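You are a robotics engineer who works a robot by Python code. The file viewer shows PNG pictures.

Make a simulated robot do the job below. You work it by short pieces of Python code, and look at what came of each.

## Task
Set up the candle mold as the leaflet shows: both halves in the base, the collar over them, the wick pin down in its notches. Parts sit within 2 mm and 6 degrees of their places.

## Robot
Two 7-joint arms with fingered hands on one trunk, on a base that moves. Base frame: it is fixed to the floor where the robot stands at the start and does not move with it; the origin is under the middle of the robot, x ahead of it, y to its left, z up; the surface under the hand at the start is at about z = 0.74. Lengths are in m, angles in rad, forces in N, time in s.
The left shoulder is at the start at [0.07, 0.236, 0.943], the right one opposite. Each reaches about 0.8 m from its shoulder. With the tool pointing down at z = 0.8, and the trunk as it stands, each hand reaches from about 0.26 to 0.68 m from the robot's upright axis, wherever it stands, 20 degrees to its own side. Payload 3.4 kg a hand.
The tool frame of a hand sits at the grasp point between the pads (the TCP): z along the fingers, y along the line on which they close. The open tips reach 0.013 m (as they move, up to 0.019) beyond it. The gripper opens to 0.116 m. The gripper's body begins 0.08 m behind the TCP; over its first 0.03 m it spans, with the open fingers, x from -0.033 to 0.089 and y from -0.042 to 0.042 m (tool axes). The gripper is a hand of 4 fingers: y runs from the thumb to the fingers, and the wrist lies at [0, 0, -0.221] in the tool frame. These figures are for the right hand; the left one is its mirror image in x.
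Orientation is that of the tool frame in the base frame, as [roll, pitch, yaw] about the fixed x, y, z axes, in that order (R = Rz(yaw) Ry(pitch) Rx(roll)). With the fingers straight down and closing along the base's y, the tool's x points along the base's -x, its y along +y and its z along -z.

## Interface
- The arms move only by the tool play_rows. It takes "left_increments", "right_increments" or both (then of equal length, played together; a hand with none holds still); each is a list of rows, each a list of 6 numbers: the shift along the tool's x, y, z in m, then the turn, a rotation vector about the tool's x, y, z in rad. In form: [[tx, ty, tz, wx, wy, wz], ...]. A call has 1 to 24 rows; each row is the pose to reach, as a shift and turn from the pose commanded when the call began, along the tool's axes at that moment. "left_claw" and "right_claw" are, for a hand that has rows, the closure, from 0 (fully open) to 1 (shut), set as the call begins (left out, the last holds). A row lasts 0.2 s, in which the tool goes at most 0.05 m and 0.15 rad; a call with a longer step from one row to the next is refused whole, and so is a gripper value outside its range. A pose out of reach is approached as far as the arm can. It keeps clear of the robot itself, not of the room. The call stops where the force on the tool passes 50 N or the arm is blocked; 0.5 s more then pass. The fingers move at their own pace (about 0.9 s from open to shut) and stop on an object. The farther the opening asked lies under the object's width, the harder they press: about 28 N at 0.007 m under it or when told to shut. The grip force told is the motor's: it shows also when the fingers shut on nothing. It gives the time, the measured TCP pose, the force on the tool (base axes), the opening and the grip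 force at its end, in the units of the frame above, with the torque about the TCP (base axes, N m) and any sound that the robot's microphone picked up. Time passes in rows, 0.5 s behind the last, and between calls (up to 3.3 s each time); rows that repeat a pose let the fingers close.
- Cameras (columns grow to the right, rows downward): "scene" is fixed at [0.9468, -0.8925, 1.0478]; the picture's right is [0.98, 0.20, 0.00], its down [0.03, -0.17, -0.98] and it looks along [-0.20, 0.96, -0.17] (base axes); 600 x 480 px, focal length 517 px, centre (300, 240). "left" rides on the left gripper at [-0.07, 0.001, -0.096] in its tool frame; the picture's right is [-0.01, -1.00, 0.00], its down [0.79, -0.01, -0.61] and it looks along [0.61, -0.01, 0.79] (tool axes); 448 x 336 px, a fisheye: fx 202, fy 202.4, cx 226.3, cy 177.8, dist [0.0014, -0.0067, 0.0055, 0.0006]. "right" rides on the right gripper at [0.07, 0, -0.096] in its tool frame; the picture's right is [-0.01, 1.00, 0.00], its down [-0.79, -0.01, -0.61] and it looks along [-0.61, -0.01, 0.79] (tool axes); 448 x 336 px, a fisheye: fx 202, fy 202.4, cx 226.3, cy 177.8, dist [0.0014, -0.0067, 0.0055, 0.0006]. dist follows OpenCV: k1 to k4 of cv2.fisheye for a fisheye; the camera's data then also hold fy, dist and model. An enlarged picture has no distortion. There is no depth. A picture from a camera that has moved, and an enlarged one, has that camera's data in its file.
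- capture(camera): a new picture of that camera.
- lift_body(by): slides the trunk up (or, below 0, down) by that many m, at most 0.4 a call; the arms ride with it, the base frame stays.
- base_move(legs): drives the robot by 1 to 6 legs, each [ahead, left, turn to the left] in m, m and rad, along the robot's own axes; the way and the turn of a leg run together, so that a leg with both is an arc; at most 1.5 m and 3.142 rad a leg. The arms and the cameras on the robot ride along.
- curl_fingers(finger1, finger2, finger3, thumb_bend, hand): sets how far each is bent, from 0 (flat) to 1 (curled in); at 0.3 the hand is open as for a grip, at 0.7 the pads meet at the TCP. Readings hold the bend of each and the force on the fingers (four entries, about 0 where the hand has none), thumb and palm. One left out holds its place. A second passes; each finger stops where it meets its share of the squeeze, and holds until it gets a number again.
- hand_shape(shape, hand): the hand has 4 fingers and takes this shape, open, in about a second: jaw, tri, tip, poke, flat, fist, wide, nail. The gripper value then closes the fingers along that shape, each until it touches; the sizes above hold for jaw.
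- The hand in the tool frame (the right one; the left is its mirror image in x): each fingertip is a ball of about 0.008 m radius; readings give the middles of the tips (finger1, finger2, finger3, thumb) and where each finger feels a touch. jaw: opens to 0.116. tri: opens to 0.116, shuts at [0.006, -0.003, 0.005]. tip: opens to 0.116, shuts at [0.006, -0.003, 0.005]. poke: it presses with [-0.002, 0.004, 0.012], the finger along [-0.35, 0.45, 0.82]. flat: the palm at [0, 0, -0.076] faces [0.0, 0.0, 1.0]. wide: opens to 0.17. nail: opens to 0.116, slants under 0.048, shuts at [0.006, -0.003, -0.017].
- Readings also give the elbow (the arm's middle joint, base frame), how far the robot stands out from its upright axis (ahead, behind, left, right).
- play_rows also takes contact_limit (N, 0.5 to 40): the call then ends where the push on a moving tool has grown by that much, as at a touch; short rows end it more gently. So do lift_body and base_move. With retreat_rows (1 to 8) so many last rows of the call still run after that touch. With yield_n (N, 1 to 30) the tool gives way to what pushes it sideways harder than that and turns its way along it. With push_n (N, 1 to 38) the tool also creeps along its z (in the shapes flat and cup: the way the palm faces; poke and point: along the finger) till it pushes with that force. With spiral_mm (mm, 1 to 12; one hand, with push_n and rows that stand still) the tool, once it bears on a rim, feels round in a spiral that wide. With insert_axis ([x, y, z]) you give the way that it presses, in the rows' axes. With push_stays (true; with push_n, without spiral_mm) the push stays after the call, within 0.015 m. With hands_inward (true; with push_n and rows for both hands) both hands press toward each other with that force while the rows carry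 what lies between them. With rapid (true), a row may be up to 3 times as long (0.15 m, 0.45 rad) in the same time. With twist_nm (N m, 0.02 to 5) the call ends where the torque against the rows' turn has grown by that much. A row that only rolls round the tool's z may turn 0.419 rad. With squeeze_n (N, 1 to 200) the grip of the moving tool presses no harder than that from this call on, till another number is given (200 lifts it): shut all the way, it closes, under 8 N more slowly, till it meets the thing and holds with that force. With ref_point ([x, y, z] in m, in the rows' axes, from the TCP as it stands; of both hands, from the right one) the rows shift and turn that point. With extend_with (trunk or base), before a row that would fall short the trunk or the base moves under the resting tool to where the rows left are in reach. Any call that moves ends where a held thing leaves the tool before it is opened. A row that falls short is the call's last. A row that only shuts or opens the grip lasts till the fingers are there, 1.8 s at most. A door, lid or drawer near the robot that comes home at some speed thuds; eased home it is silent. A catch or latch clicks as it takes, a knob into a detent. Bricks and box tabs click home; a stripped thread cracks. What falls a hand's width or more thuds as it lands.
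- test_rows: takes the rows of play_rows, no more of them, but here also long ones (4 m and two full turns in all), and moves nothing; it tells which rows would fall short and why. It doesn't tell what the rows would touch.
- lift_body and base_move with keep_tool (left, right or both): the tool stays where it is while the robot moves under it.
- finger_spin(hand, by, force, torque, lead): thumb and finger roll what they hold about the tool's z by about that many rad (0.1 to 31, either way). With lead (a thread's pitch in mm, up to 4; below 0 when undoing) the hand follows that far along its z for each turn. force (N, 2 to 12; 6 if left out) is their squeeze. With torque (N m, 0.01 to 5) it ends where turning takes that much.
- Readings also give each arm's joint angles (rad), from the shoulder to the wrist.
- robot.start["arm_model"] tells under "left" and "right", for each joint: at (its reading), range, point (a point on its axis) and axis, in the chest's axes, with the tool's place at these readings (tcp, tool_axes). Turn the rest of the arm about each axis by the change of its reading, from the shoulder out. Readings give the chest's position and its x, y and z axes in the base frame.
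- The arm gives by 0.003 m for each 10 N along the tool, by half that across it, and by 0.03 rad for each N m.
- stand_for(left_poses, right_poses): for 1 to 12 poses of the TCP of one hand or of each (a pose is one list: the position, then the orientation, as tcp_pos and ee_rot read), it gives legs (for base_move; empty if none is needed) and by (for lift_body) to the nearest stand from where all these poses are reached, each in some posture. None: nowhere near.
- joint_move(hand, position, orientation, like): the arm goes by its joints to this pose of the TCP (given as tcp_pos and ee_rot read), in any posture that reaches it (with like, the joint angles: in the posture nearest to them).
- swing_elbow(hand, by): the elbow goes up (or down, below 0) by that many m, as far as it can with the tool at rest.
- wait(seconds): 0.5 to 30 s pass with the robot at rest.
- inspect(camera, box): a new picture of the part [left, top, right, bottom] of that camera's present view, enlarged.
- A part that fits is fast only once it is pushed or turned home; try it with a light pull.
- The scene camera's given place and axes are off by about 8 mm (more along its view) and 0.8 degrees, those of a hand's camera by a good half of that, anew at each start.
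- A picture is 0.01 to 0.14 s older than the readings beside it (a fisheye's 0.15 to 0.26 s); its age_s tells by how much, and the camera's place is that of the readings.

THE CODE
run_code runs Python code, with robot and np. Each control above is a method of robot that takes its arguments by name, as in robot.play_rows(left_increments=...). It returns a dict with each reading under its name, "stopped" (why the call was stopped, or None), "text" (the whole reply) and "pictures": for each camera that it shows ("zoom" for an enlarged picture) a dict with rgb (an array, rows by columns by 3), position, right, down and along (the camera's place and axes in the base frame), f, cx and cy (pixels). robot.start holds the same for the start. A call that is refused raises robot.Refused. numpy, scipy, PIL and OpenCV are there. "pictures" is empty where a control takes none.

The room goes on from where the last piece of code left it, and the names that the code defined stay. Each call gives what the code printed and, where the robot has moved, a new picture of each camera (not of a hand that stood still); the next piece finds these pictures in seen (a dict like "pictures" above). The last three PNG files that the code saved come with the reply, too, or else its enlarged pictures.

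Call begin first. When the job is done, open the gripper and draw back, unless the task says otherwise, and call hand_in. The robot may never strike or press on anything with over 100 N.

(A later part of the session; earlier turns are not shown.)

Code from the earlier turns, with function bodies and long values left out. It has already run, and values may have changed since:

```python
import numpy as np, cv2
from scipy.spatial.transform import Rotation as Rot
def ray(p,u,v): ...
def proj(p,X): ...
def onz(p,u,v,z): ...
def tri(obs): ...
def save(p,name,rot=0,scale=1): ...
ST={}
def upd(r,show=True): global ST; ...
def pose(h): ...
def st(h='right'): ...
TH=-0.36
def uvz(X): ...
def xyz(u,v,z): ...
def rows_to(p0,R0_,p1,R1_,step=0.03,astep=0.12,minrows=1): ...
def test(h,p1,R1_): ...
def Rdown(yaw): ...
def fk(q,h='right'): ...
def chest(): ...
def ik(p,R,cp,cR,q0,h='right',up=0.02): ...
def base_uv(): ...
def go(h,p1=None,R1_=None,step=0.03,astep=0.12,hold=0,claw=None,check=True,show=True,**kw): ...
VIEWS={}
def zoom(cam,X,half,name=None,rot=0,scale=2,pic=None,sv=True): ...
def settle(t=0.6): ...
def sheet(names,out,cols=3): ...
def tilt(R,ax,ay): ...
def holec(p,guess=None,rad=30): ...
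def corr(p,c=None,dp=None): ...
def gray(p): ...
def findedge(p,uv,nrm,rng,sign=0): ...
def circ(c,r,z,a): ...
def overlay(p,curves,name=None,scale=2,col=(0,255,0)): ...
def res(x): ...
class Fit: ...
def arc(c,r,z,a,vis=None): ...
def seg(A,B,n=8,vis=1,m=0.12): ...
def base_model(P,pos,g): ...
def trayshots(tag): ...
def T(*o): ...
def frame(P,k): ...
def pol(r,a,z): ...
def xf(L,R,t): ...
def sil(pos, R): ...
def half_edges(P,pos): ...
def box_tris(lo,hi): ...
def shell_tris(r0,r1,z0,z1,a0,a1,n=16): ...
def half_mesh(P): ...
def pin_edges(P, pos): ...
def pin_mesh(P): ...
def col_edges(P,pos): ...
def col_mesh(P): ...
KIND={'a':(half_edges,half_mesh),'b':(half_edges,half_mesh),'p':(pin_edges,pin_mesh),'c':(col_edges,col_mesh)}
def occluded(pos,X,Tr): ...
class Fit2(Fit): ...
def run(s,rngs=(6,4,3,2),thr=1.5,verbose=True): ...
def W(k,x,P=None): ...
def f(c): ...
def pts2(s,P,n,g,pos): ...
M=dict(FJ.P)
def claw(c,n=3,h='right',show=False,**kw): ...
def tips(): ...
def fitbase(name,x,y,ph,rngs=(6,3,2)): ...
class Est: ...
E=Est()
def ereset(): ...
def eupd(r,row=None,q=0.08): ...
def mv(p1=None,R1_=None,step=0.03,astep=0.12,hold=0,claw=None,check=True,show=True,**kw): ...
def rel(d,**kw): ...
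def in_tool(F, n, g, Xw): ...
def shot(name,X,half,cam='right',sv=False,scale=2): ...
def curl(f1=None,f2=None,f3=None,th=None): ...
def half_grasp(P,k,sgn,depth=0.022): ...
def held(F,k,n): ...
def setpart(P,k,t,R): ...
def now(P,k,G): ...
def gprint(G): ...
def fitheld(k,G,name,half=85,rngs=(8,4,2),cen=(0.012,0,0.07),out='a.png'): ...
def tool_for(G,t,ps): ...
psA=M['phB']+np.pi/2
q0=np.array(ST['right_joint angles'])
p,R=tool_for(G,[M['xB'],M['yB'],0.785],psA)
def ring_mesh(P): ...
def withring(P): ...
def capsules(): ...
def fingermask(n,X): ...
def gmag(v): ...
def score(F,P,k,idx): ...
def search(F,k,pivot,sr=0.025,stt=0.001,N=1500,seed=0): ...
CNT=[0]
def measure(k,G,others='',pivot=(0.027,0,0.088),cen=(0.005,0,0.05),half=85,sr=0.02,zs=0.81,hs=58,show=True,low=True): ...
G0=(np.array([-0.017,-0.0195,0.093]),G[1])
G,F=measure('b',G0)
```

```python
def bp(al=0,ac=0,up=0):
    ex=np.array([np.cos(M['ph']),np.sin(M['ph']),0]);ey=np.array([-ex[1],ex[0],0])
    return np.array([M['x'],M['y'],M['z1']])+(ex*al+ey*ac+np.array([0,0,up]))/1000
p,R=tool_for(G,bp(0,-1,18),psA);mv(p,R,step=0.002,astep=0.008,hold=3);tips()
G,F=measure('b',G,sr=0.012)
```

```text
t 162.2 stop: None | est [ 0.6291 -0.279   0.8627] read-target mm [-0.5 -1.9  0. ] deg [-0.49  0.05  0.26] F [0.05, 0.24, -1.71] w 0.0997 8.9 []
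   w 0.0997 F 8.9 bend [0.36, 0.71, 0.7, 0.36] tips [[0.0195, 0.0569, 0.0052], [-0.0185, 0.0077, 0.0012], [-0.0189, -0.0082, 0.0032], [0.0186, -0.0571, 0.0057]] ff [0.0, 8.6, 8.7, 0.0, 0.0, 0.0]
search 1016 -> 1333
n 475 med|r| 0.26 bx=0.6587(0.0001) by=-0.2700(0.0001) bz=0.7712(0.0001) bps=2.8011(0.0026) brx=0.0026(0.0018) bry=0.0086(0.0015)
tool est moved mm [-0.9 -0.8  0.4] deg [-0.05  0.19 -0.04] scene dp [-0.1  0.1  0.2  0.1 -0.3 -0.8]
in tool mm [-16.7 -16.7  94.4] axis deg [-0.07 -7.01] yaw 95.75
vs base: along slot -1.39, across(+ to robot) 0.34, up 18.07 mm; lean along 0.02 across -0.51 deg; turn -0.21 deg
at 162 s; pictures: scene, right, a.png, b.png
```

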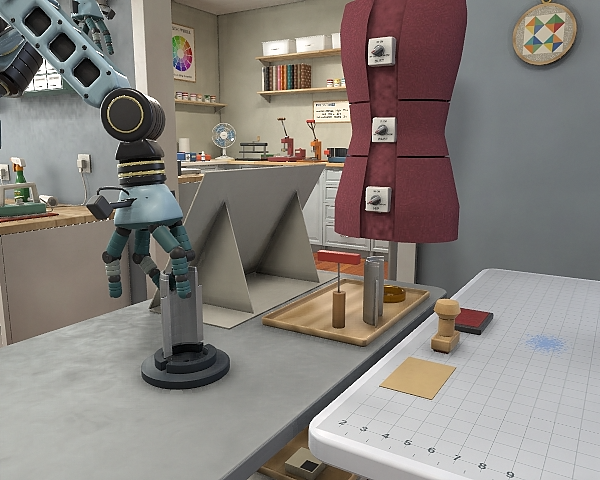

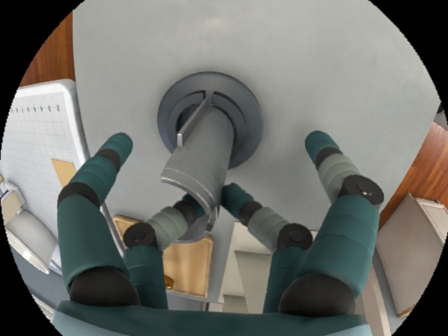

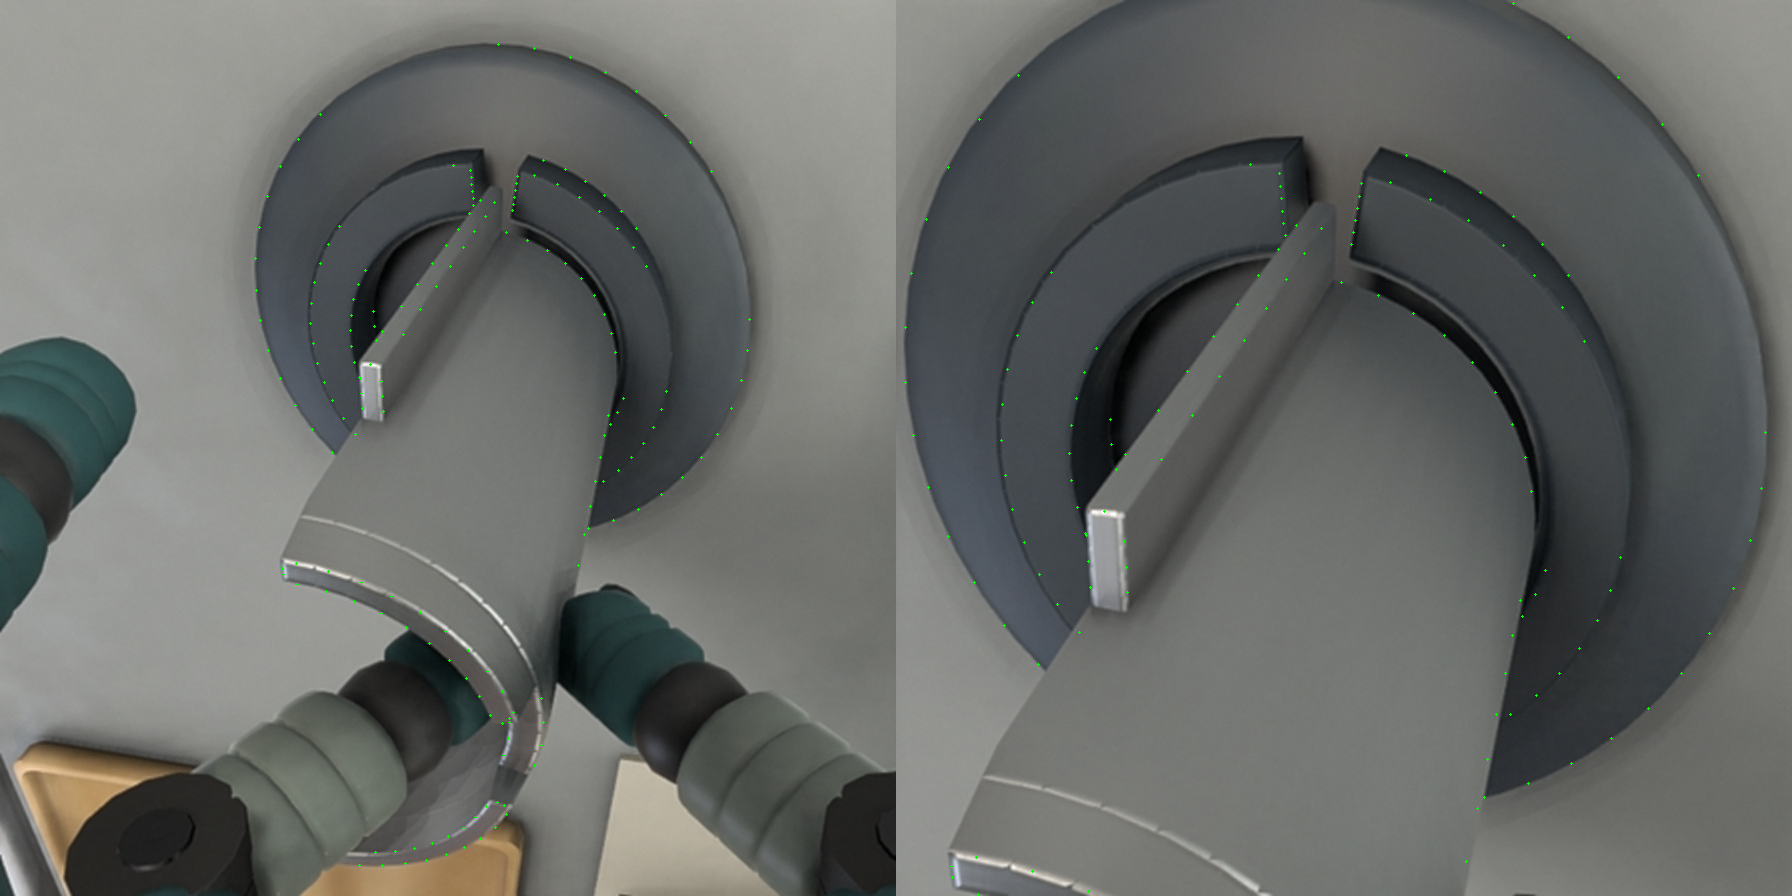

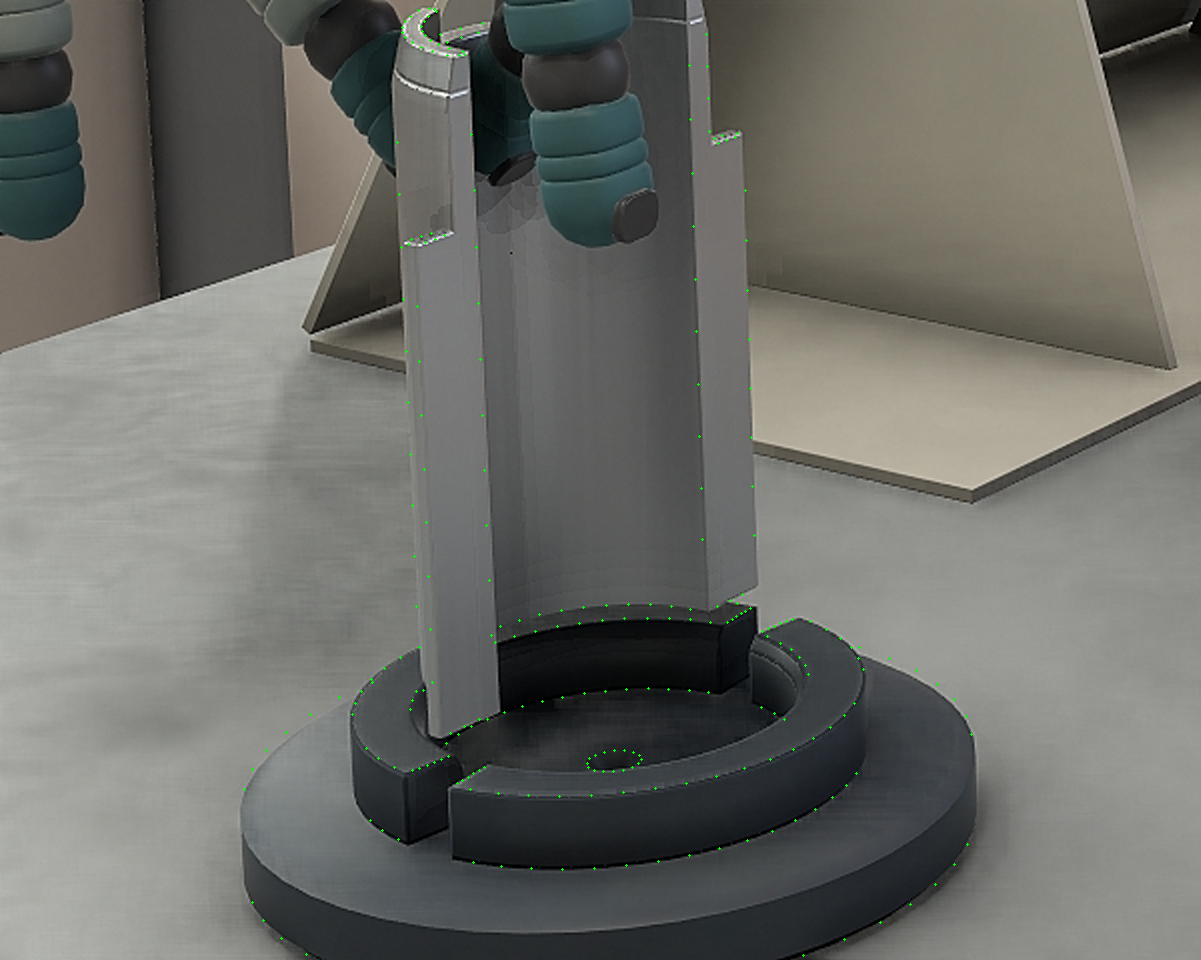

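```python
p,R=tool_for(G,bp(0,-1,15),psA);mv(p,R,step=0.001,astep=0.004,hold=3,check=False)
G,F=measure('b',G,sr=0.006,show=False)
```

```text
t 163.7 stop: None | est [ 0.6291 -0.2789  0.8596] read-target mm [-0.5 -0.7 -1.1] deg [-0.26 -0.05 -0.12] F [0.06, 0.14, -1.4] w 0.0997 8.8 []
search 1220 -> 1339
n 472 med|r| 0.29 bx=0.6599(0.0001) by=-0.2692(0.0001) bz=0.7685(0.0001) bps=2.8047(0.0023) brx=0.0005(0.0018) bry=-0.0034(0.0015)
tool est moved mm [-0.9 -0.2  0.6] deg [ 0.08 -0.14 -0.07] scene dp [ 0.1  0.1  0.   0.   0.  -0.2]
in tool mm [-16.9 -16.7  94.5] axis deg [-0.07 -6.96] yaw 95.67
vs base: along slot -0.31, across(+ to robot) -0.51, up 15.34 mm; lean along -0.09 across 0.17 deg; turn -0.01 deg
at 164 s; pictures: scene, right, 333_zoom.png, 335_zoom.png, 337_zoom.png
```

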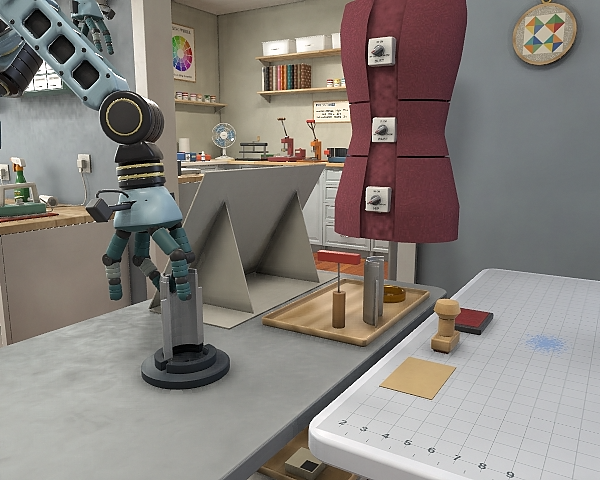

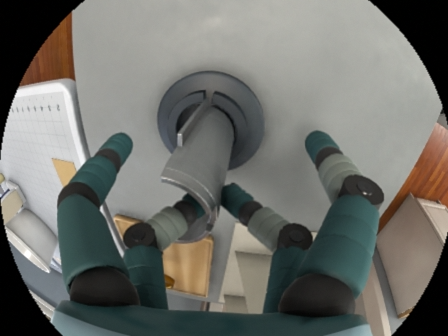

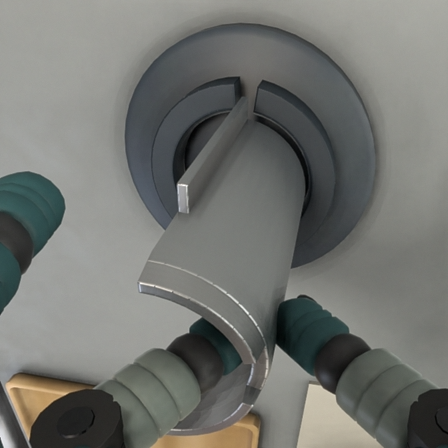

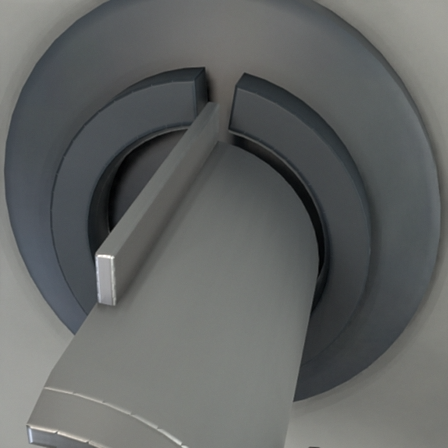

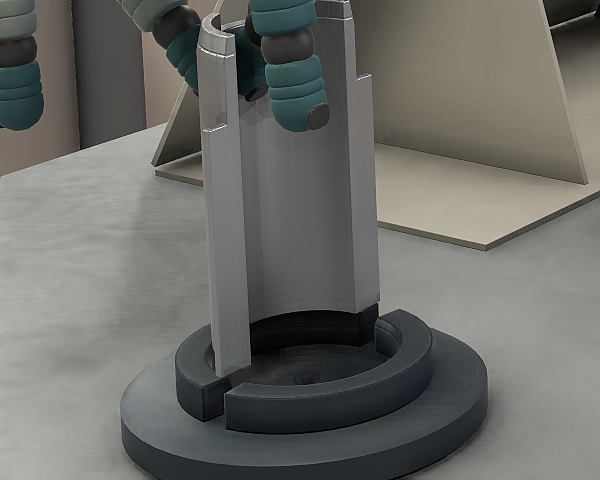

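```python
p,R=tool_for(G,bp(0,-0.5,3),psA);mv(p,R,step=0.001,astep=0.004,hold=3,check=False,contact_limit=3.5);tips()
G,F=measure('b',G,sr=0.008)
```

```text
t 167.1 stop: None | est [ 0.6287 -0.2787  0.8479] read-target mm [ 0.4  1.1 -0.2] deg [-0.27 -0.1  -0.04] F [-0.1, 0.25, -1.31] w 0.0997 9.4 []
   w 0.0997 F 9.4 bend [0.36, 0.71, 0.7, 0.36] tips [[0.0195, 0.0569, 0.0052], [-0.0185, 0.0077, 0.0012], [-0.0189, -0.0082, 0.0032], [0.0186, -0.0571, 0.0057]] ff [0.0, 8.6, 8.8, 0.0, 0.0, 0.0]
search 1017 -> 1394
n 469 med|r| 0.28 bx=0.6616(0.0001) by=-0.2682(0.0001) bz=0.7558(0.0001) bps=2.8065(0.0023) brx=-0.0026(0.0018) bry=-0.0005(0.0015)
tool est moved mm [ 1.5  0.6 -0.3] deg [ 0.17 -0.18 -0.02] scene dp [ 0.1  0.1 -0.1  0.1 -0.1 -0.2]
in tool mm [-16.5 -16.5  94.7] axis deg [-0.38 -7.05] yaw 95.55
vs base: along slot 1.19, across(+ to robot) -1.79, up 2.69 mm; lean along 0.13 across 0.08 deg; turn 0.10 deg
at 167 s; pictures: scene, right, a.png, b.png
```

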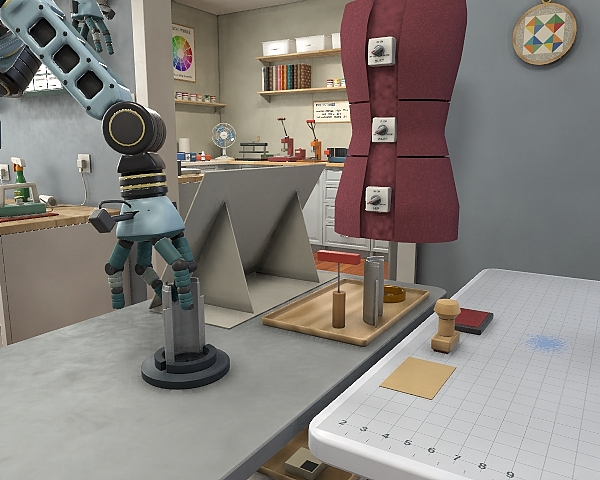

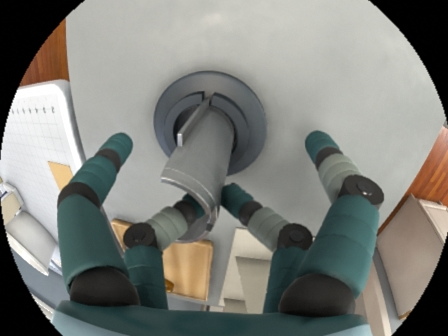

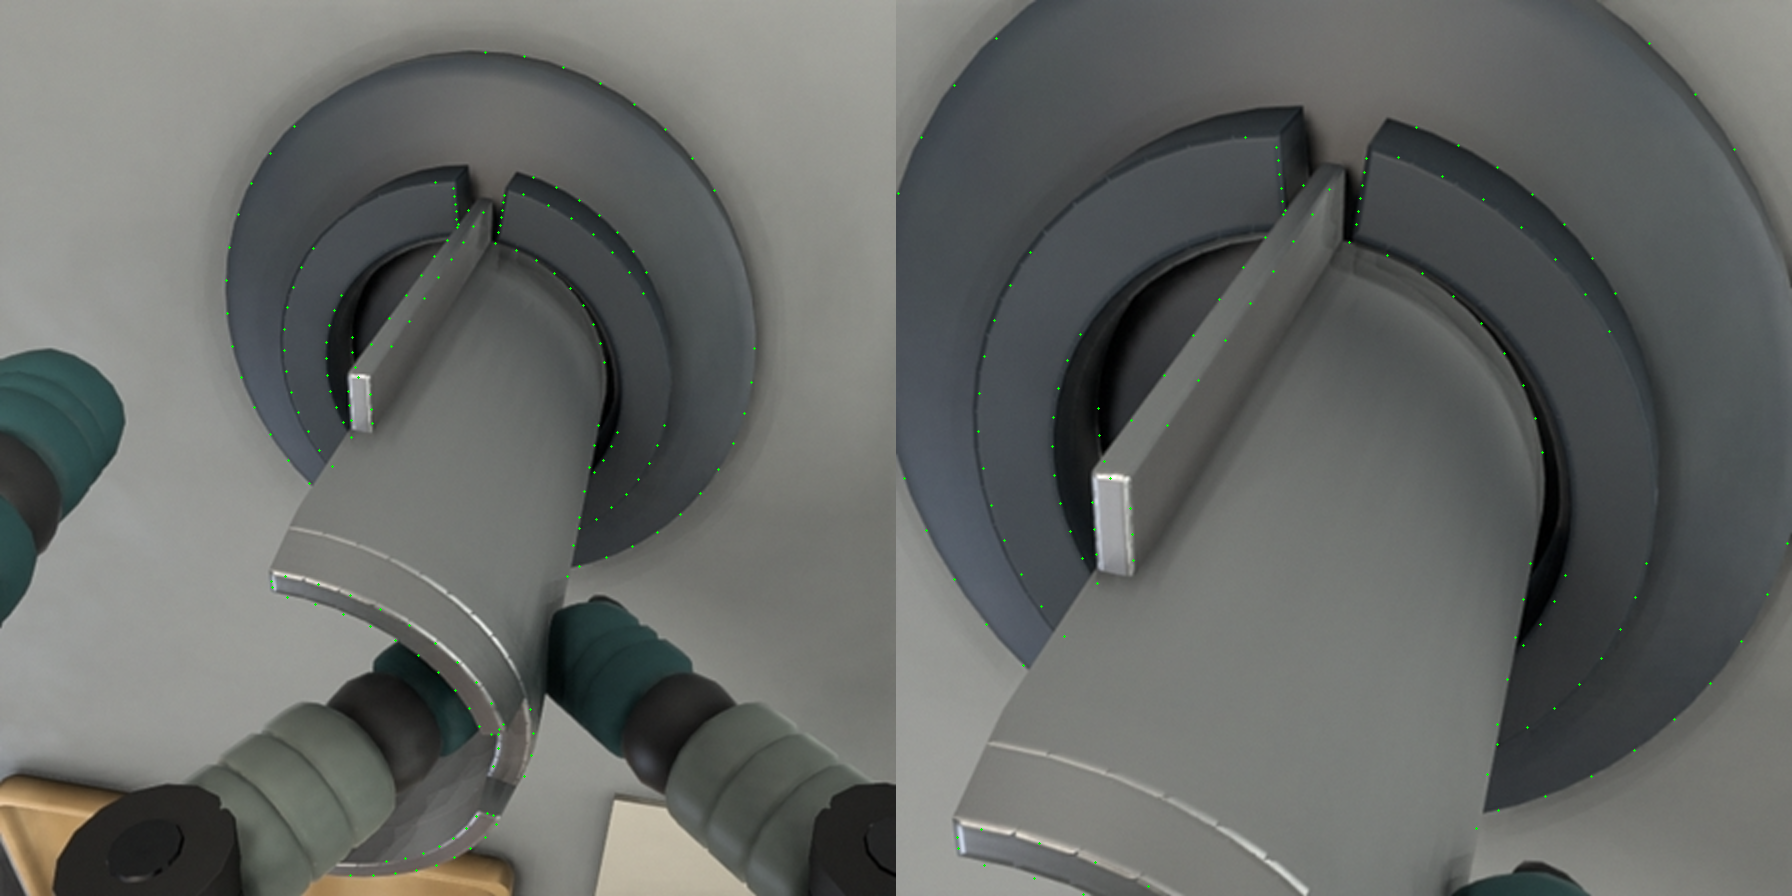

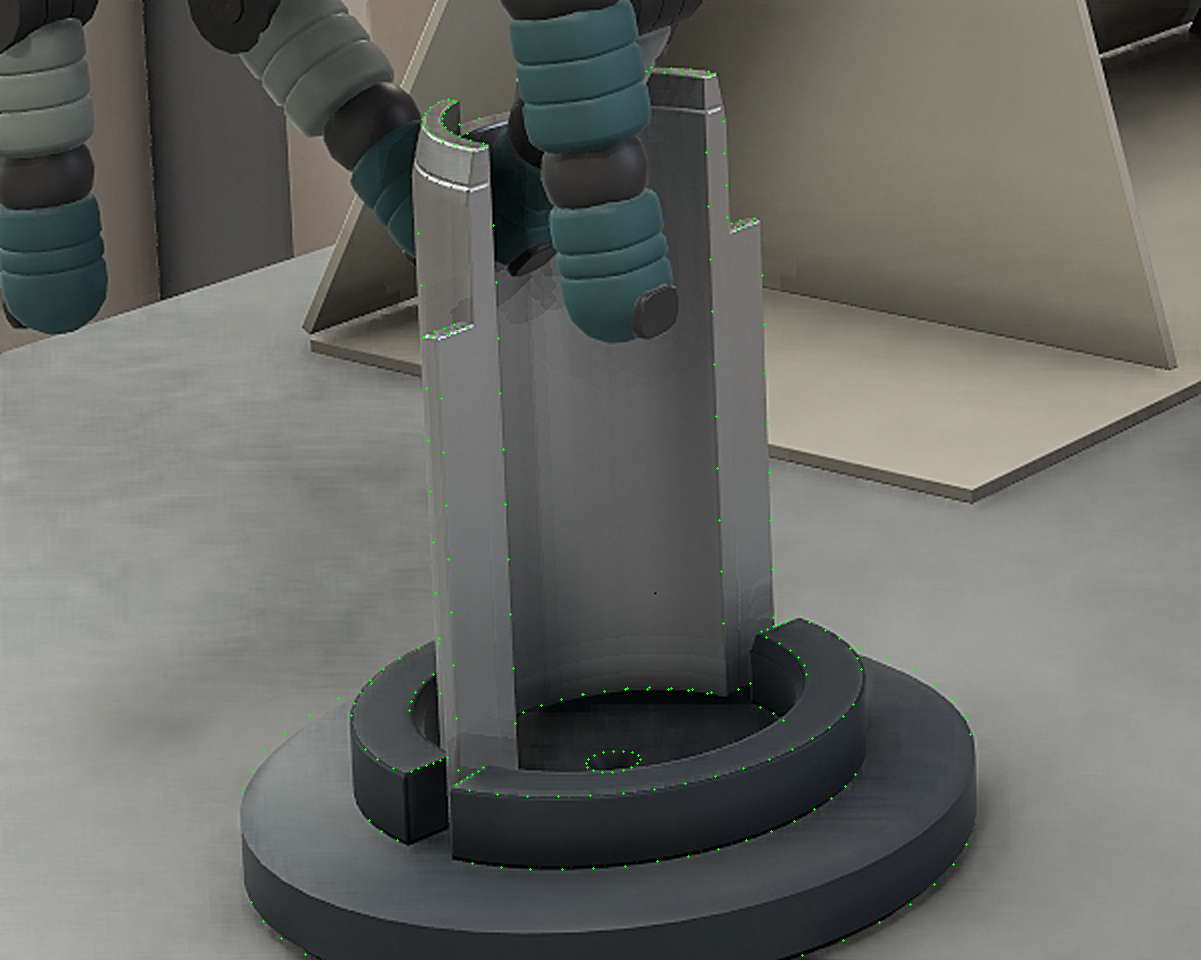

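```python
p,R=tool_for(G,bp(0,0.7,2),psA);mv(p,R,step=0.0007,astep=0.004,hold=4,check=False,contact_limit=3.5)
G,F=measure('b',G,sr=0.006,show=False);F.show('ms%d'%CNT[0],name='b.png');
```

```text
t 169.1 stop: None | est [ 0.6277 -0.2786  0.847 ] read-target mm [ 1.5 -0.6  0.1] deg [-0.58  0.19  0.08] F [-0.01, -0.15, -1.06] w 0.0997 8.0 []
search 1153 -> 1321
n 441 med|r| 0.26 bx=0.6587(0.0001) by=-0.2691(0.0001) bz=0.7550(0.0001) bps=2.8052(0.0022) brx=0.0027(0.0018) bry=-0.0024(0.0016)
tool est moved mm [-0.4 -0.7 -0.3] deg [-0.05  0.03 -0.05] scene dp [ 0.   0.1  0.1  0.  -0.3 -0.1]
in tool mm [-16.9 -16.7  94.5] axis deg [-0.07 -6.93] yaw 95.49
vs base: along slot -0.60, across(+ to robot) 0.67, up 1.81 mm; lean along -0.19 across 0.08 deg; turn 0.02 deg
at 169 s; pictures: scene, b.png
```

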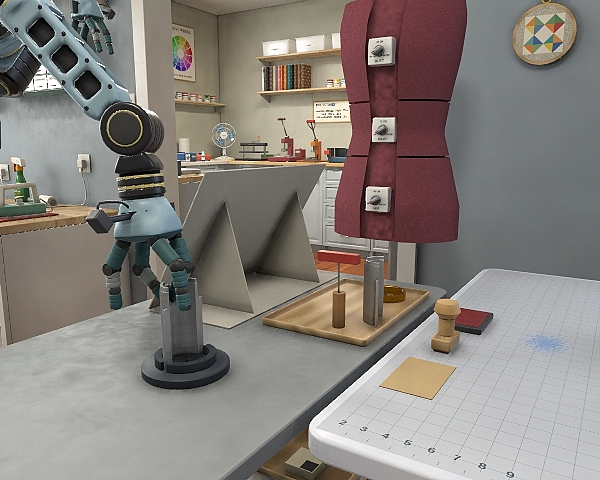

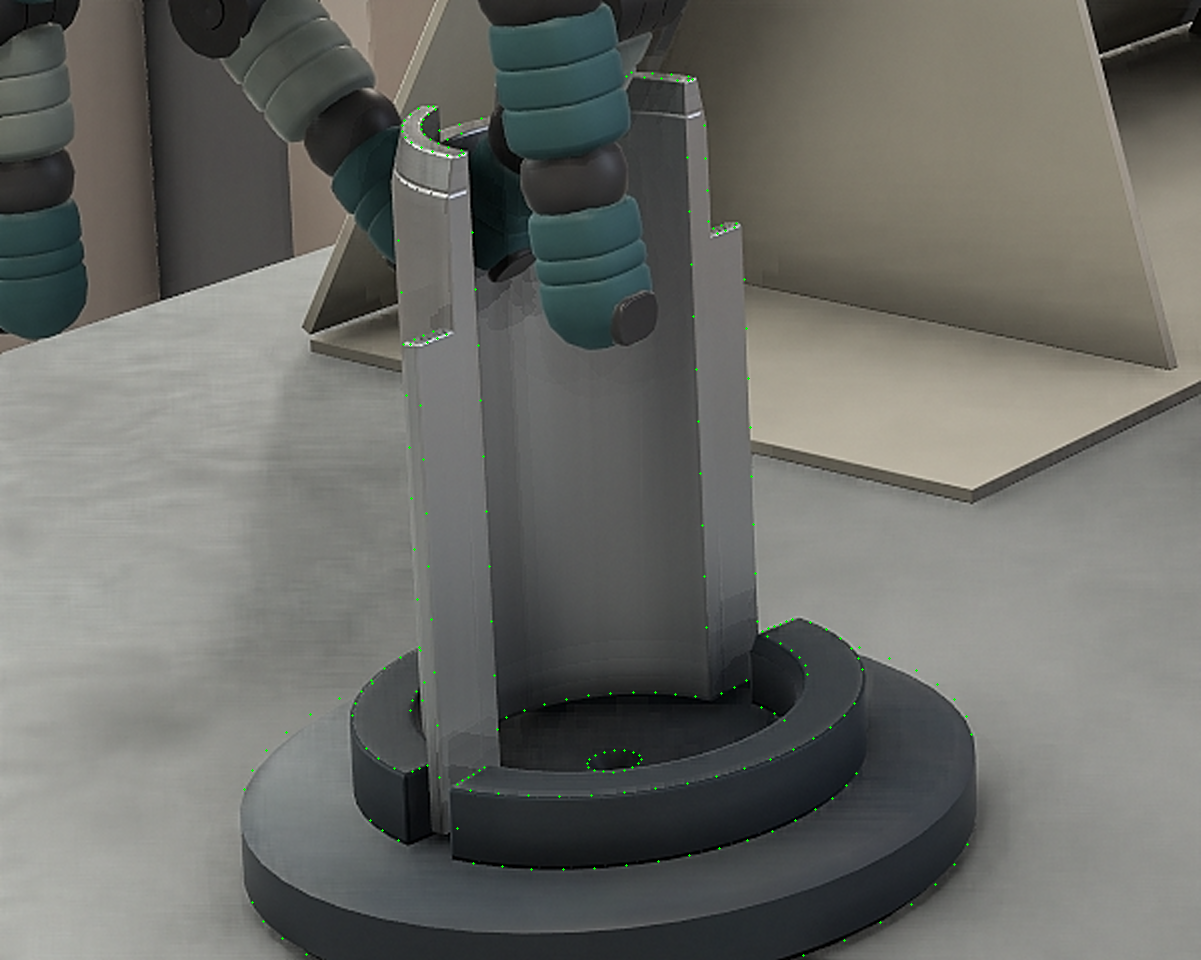

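```python
p,R=tool_for(G,bp(-0.2,0.6,-1.2),psA);mv(p,R,step=0.0006,astep=0.004,hold=4,check=False,contact_limit=3.0)
r=settle(1.0);print(r['right_mean force']);tips()
G,F=measure('b',G,sr=0.006,show=False);F.show('ms%d'%CNT[0],name='b.png');
```

```text
t 171.3 stop: None | est [ 0.6277 -0.2788  0.8438] read-target mm [ 0.4 -1.4  0.9] deg [-0.26 -0.02  0.14] F [0.16, 0.08, 0.64] w 0.0997 9.1 []
[-0.15, 0.0, 0.73]
   w 0.0997 F 9.2 bend [0.36, 0.71, 0.7, 0.36] tips [[0.0195, 0.0569, 0.0052], [-0.0185, 0.0077, 0.0012], [-0.0189, -0.0082, 0.0032], [0.0186, -0.0571, 0.0057]] ff [0.0, 9.0, 9.4, 0.0, 0.0, 0.0]
search 1056 -> 1287
n 441 med|r| 0.27 bx=0.6587(0.0001) by=-0.2689(0.0001) bz=0.7540(0.0001) bps=2.8024(0.0022) brx=0.0027(0.0017) bry=-0.0072(0.0016)
tool est moved mm [-0.8  0.1  1.2] deg [ 0.14 -0.07  0.02] scene dp [ 0.   0.  -0.1 -0.1 -0.2  0. ]
in tool mm [-16.8 -17.3  93.8] axis deg [ 0.05 -6.61] yaw 95.66
vs base: along slot -0.39, across(+ to robot) 0.72, up 0.86 mm; lean along -0.28 across 0.34 deg; turn -0.14 deg
at 172 s; pictures: scene, b.png
```

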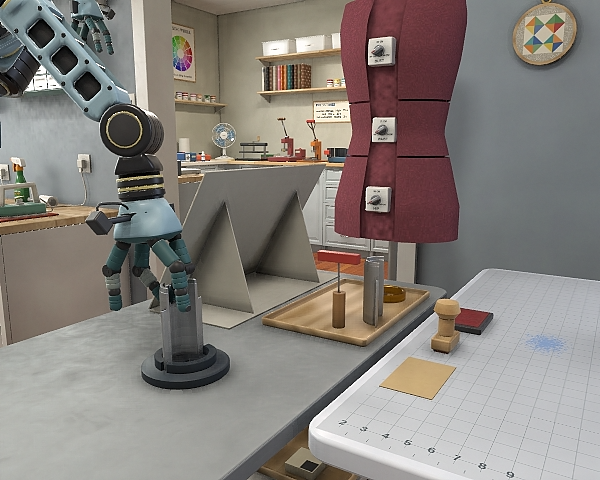

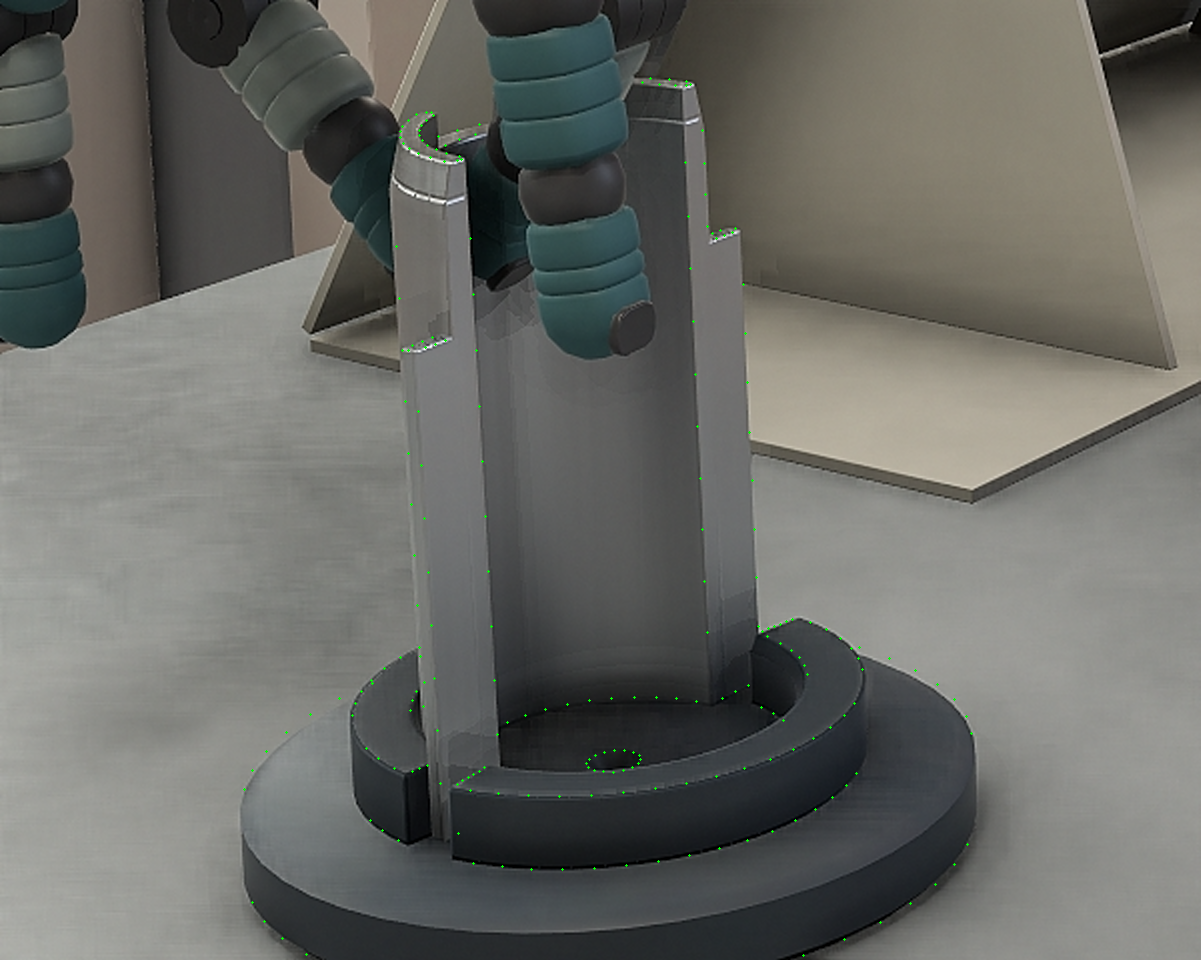

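```python
Pfirst=dict(F.P)
curl(None,0.675,0.675,None);r=curl(None,0.635,0.635,None);print(r['right_ft_force'])
rel([0,0,0.05],step=0.005,contact_limit=3)
rel([0,0,0.02],step=0.01,hold=2)
def static(ks,P,free,zs=0.81,hs=62,half=75,cen=None,show=True,sr=0):
    CNT[0]+=1;c=str(CNT[0]);P=withring(P)
    shot('mh'+c,bp(0,0,65) if cen is None else cen,half);shot('ms'+c,[M['x'],M['y'],zs],hs,'scene');names=[('mh'+c,'h'),('ms'+c,'s')]
    for n,g in names: VIEWS[n]['caps']=capsules()
    F=Fit2(P,[],names,'B','r'+ks,extra=fingermask);F.sigf={'h':1.5,'s':0.7};F.run(rngs=(5,2.5),thr=2,verbose=False)
    F.parts='B'+ks;F.free=free;F.run(rngs=(5,3,2),thr=2)
    ex=np.array([np.cos(M['ph']),np.sin(M['ph']),0]);ey=np.array([-ex[1],ex[0],0])
    for k in ks:
        Rk,t=frame(F.P,k);d=t-[M['x'],M['y'],M['z1']];ax=Rk[:,2]
        print(k,'vs base: along %.2f, across %.2f, up %.2f mm; lean along %.2f across %.2f deg; turn %.2f deg'%(d@ex*1e3,d@ey*1e3,d[2]*1e3,np.degrees(ax@ex),np.degrees(ax@ey),np.degrees((F.P.get(k+'ps',0)-M['ph']+np.pi/4)%(np.pi/2)-np.pi/4)))
    if show: F.show('mh'+c,name='a.png');F.show('ms'+c,name='b.png')
    return F
six=lambda k:[k+x for x in('x','y','z','ps','rx','ry')]
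F=static('b',Pfirst,six('b'))
```

```text
w 0.0997 F 0.0 bend [0.36, 0.67, 0.67, 0.36] tips [[0.0195, 0.0569, 0.0052], [-0.0191, 0.012, 0.0054], [-0.0193, -0.0134, 0.0038], [0.0186, -0.0571, 0.0057]] ff [0.1, 0.0, 0.0, 0.0, 0.1, 0.0]
   w 0.0997 F 0.1 bend [0.36, 0.63, 0.63, 0.36] tips [[0.0195, 0.0569, 0.0052], [-0.0187, 0.0175, 0.0055], [-0.0193, -0.0178, 0.0052], [0.0186, -0.0571, 0.0057]] ff [0.0, 0.0, 0.0, 0.0, 0.1, 0.0]
[-0.8, 0.1, 0.1]
t 177.0 stop: None | est [ 0.6272 -0.2786  0.8949] read-target mm [ 1.4  0.7 -0.4] deg [-0.51 -0.03  0.16] F [0.6, 0.6, -0.3] w 0.0997 0.2 []
t 178.9 stop: None | est [ 0.6271 -0.2784  0.9148] read-target mm [-0.2  0.8 -0.7] deg [-0.31  0.13  0.07] F [-0.18, -0.11, 0.36] w 0.0997 0.1 []
n 388 med|r| 0.26 bx=0.6588(0.0001) by=-0.2688(0.0002) bz=0.7536(0.0001) bps=2.8002(0.0025) brx=0.0097(0.0020) bry=0.0057(0.0018)
b vs base: along -0.28, across 0.63, up 0.46 mm; lean along -0.41 across -0.49 deg; turn -0.27 deg
at 179 s; pictures: scene, right, a.png, b.png
```

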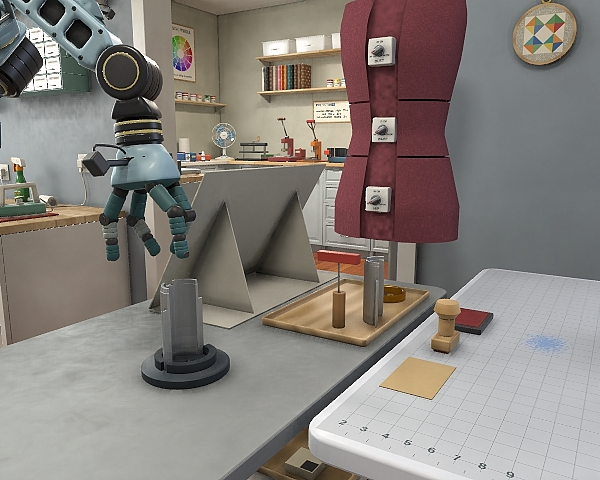

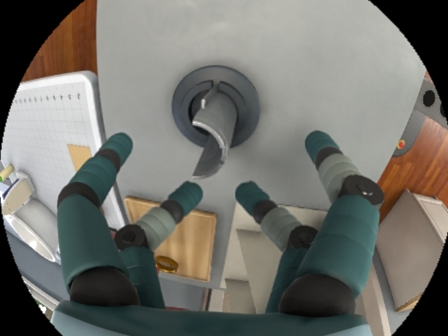

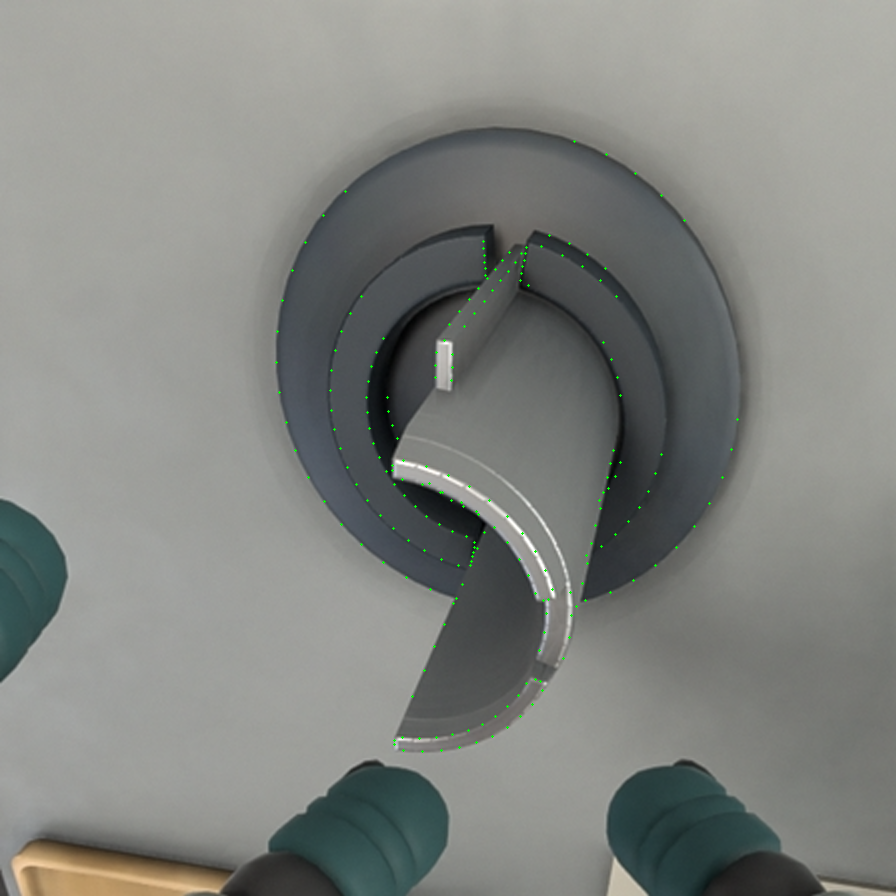

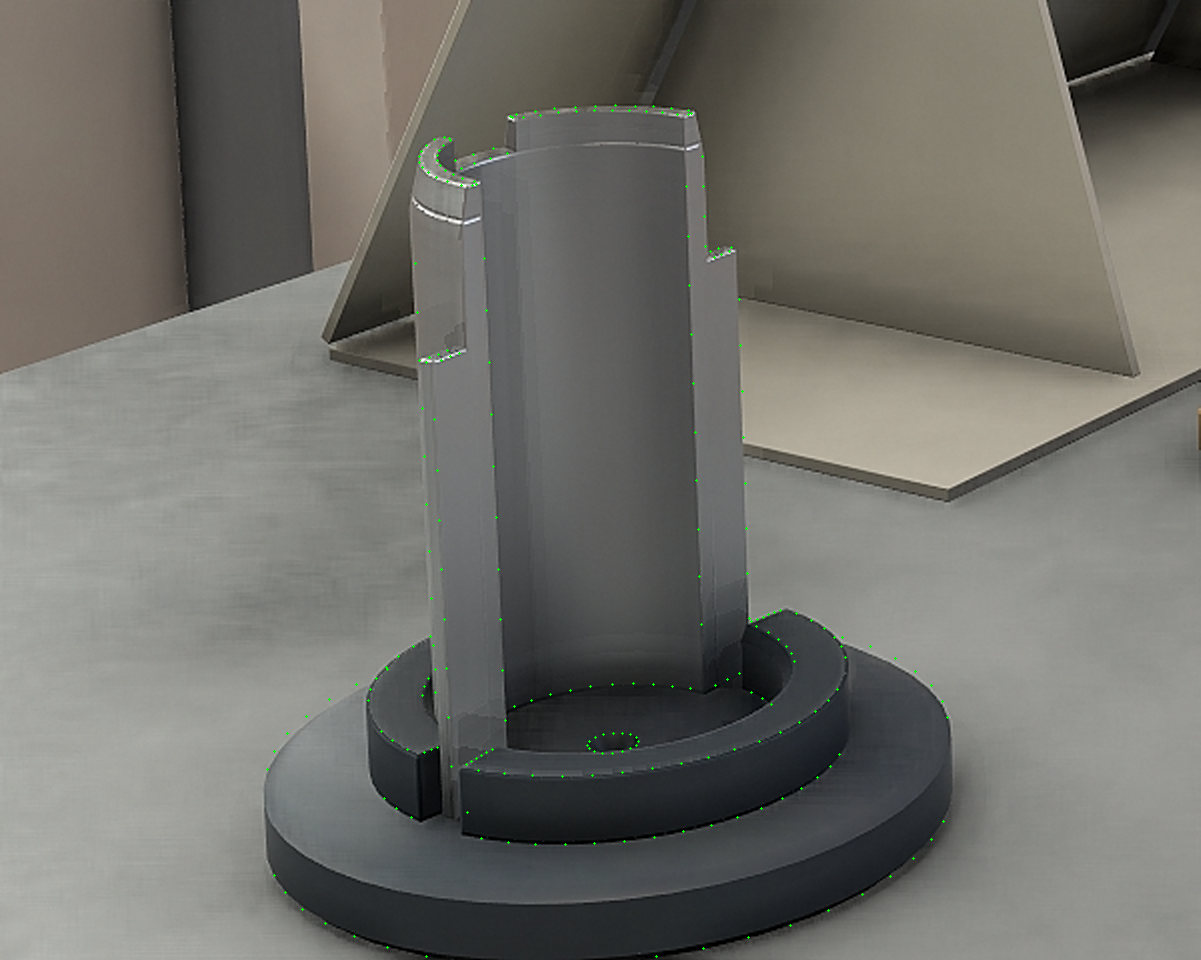

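```python
M.update({k:F.P[k] for k in six('b')})
mv(E.p+[0.02,0,0.035],Rdown(M['ph']))
(u,v),h=base_uv()
r=upd(robot.base_move(legs=[[0.02-v,-(0.115-u),0]]));ereset();print(base_uv());st()
pg,Rg=half_grasp(M,'a',-1);print(pg,uvz(pg))
mv(xyz(0.81,0.14,0.96),Rdown(TH+2.7));mv(xyz(0.82,0.22,0.955),Rdown(TH+3.9));st()
mv([pg[0],pg[1],0.94],Rg);st()
curl(0.36,0.62,0.62,0.36)
mv([pg[0],pg[1],0.895],Rg,step=0.015,hold=2);st()
shot('pa0',W('a',(0.012,0,0.07),M),70)
F=Fit2(M,['ax','ay','az','aps'],[('pa0','n')],'a','a',sig_t=0).run(rngs=(6,4,2),thr=3);F.show('pa0',name='a.png')
print({k:round(float(M[k]),4) for k in ['ax','ay','az','aps']})
```

```text
t 179.9 stop: None | est [ 0.6473 -0.2784  0.9497] read-target mm [ 0.5  0.1 -0.1] deg [-0.45 -0.06  0.43] F [-0.5, -0.1, -0.3] w 0.0998 0.1 []
t 182.0 stopped: None
(array([0.1129, 0.0213]), 1.5670000000000002)
  tcp_pos [0.7643, -0.2542, 0.9481];  ee_rot [-3.14, -0.007, -1.902];  ft_force [-0.7, -0.1, 1.0];  torque [-0.02, -0.01, 0.02];  grip_width 0.0998;  grip_force 0.0;  finger forces [0.1, 0.0, 0.0, 0.1, 0.0, 0.1];  joint angles [0.866, 2.443, -1.733, 1.531, -0.934, 1.031, 0.4];  elbow [0.4918, -0.2474, 1.313]; base [0.1132, -0.0198, 1.207] chest [0.1167, -0.0186, 1.1921]
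[ 0.8886 -0.0004  0.8373] [0.8318 0.3126 0.8373]
t 184.7 stop: None | est [ 0.8072 -0.1548  0.9605] read-target mm [-0.4 -0.8  0.8] deg [-0.31 -0.01 -0.14] F [-0.1, -0.5, 0.0] w 0.0998 0.0 []
t 187.6 stop: None | est [ 0.8451 -0.0831  0.9549] read-target mm [ 0.4 -0.2 -0.2] deg [ 0.2  -0.1   0.21] F [0.1, 0.5, 0.0] w 0.0998 0.1 []
  tcp_pos [0.8453, -0.0832, 0.9548];  ee_rot [-3.139, -0.003, 0.402];  ft_force [0.1, 0.5, 0.0];  torque [-0.03, -0.01, 0.03];  grip_width 0.0998;  grip_force 0.1;  finger forces [0.0, 0.0, 0.1, 0.1, 0.1, 0.0];  joint angles [0.99, 2.044, -1.391, 1.365, -1.239, 1.288, -1.466];  elbow [0.5722, -0.2049, 1.2523]; base [0.1132, -0.0198, 1.207] chest [0.1171, -0.0173, 1.1921]
t 190.0 stop: None | est [0.8883 0.0001 0.94  ] read-target mm [-0.8  1.3 -0.1] deg [ 0.1  -0.16 -0.07] F [0.6, 0.0, 0.2] w 0.0998 0.0 []
  tcp_pos [0.8878, 0.0009, 0.9399];  ee_rot [3.139, -0.002, 1.471];  ft_force [0.6, 0.0, 0.2];  torque [-0.03, -0.02, -0.01];  grip_width 0.0998;  grip_force 0.0;  finger forces [0.1, 0.1, 0.0, 0.1, 0.0, 0.0];  joint angles [0.977, 1.707, -1.21, 1.065, -1.393, 1.405, -2.478];  elbow [0.6153, -0.1383, 1.2079]; base [0.1132, -0.0198, 1.207] chest [0.1174, -0.017, 1.1917]
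   w 0.0998 F 0.0 bend [0.36, 0.62, 0.62, 0.36] tips [[0.0195, 0.0569, 0.0052], [-0.0186, 0.0197, 0.0051], [-0.0191, -0.0197, 0.0046], [0.0186, -0.0571, 0.0057]] ff [0.0, 0.1, 0.0, 0.0, 0.0, 0.0]
t 192.1 stop: None | est [ 0.8877 -0.0003  0.8952] read-target mm [-2.4  0.4  0.6] deg [ 0.05 -0.04 -0.07] F [0.39, 0.2, -0.77] w 0.0998 0.0 []
  tcp_pos [0.8862, 0.0, 0.8956];  ee_rot [3.141, -0.001, 1.471];  ft_force [-0.2, -0.5, 0.5];  torque [0.05, 0.02, -0.02];  grip_width 0.0998;  grip_force 0.0;  finger forces [0.0, 0.0, 0.1, 0.1, 0.0, 0.1];  joint angles [0.916, 1.66, -1.292, 1.021, -1.321, 1.283, -2.503];  elbow [0.6188, -0.1264, 1.1961]; base [0.1132, -0.0198, 1.207] chest [0.1176, -0.0168, 1.1917]
n 73 med|r| 0.35 ax=0.9136(0.0001) ay=-0.0218(0.0002) az=0.7429(0.0004) aps=3.0442(0.0027)
{'ax': 0.9137, 'ay': -0.022, 'az': 0.7446, 'aps': 3.0431}
at 192 s; pictures: scene, right, left, a.png
```

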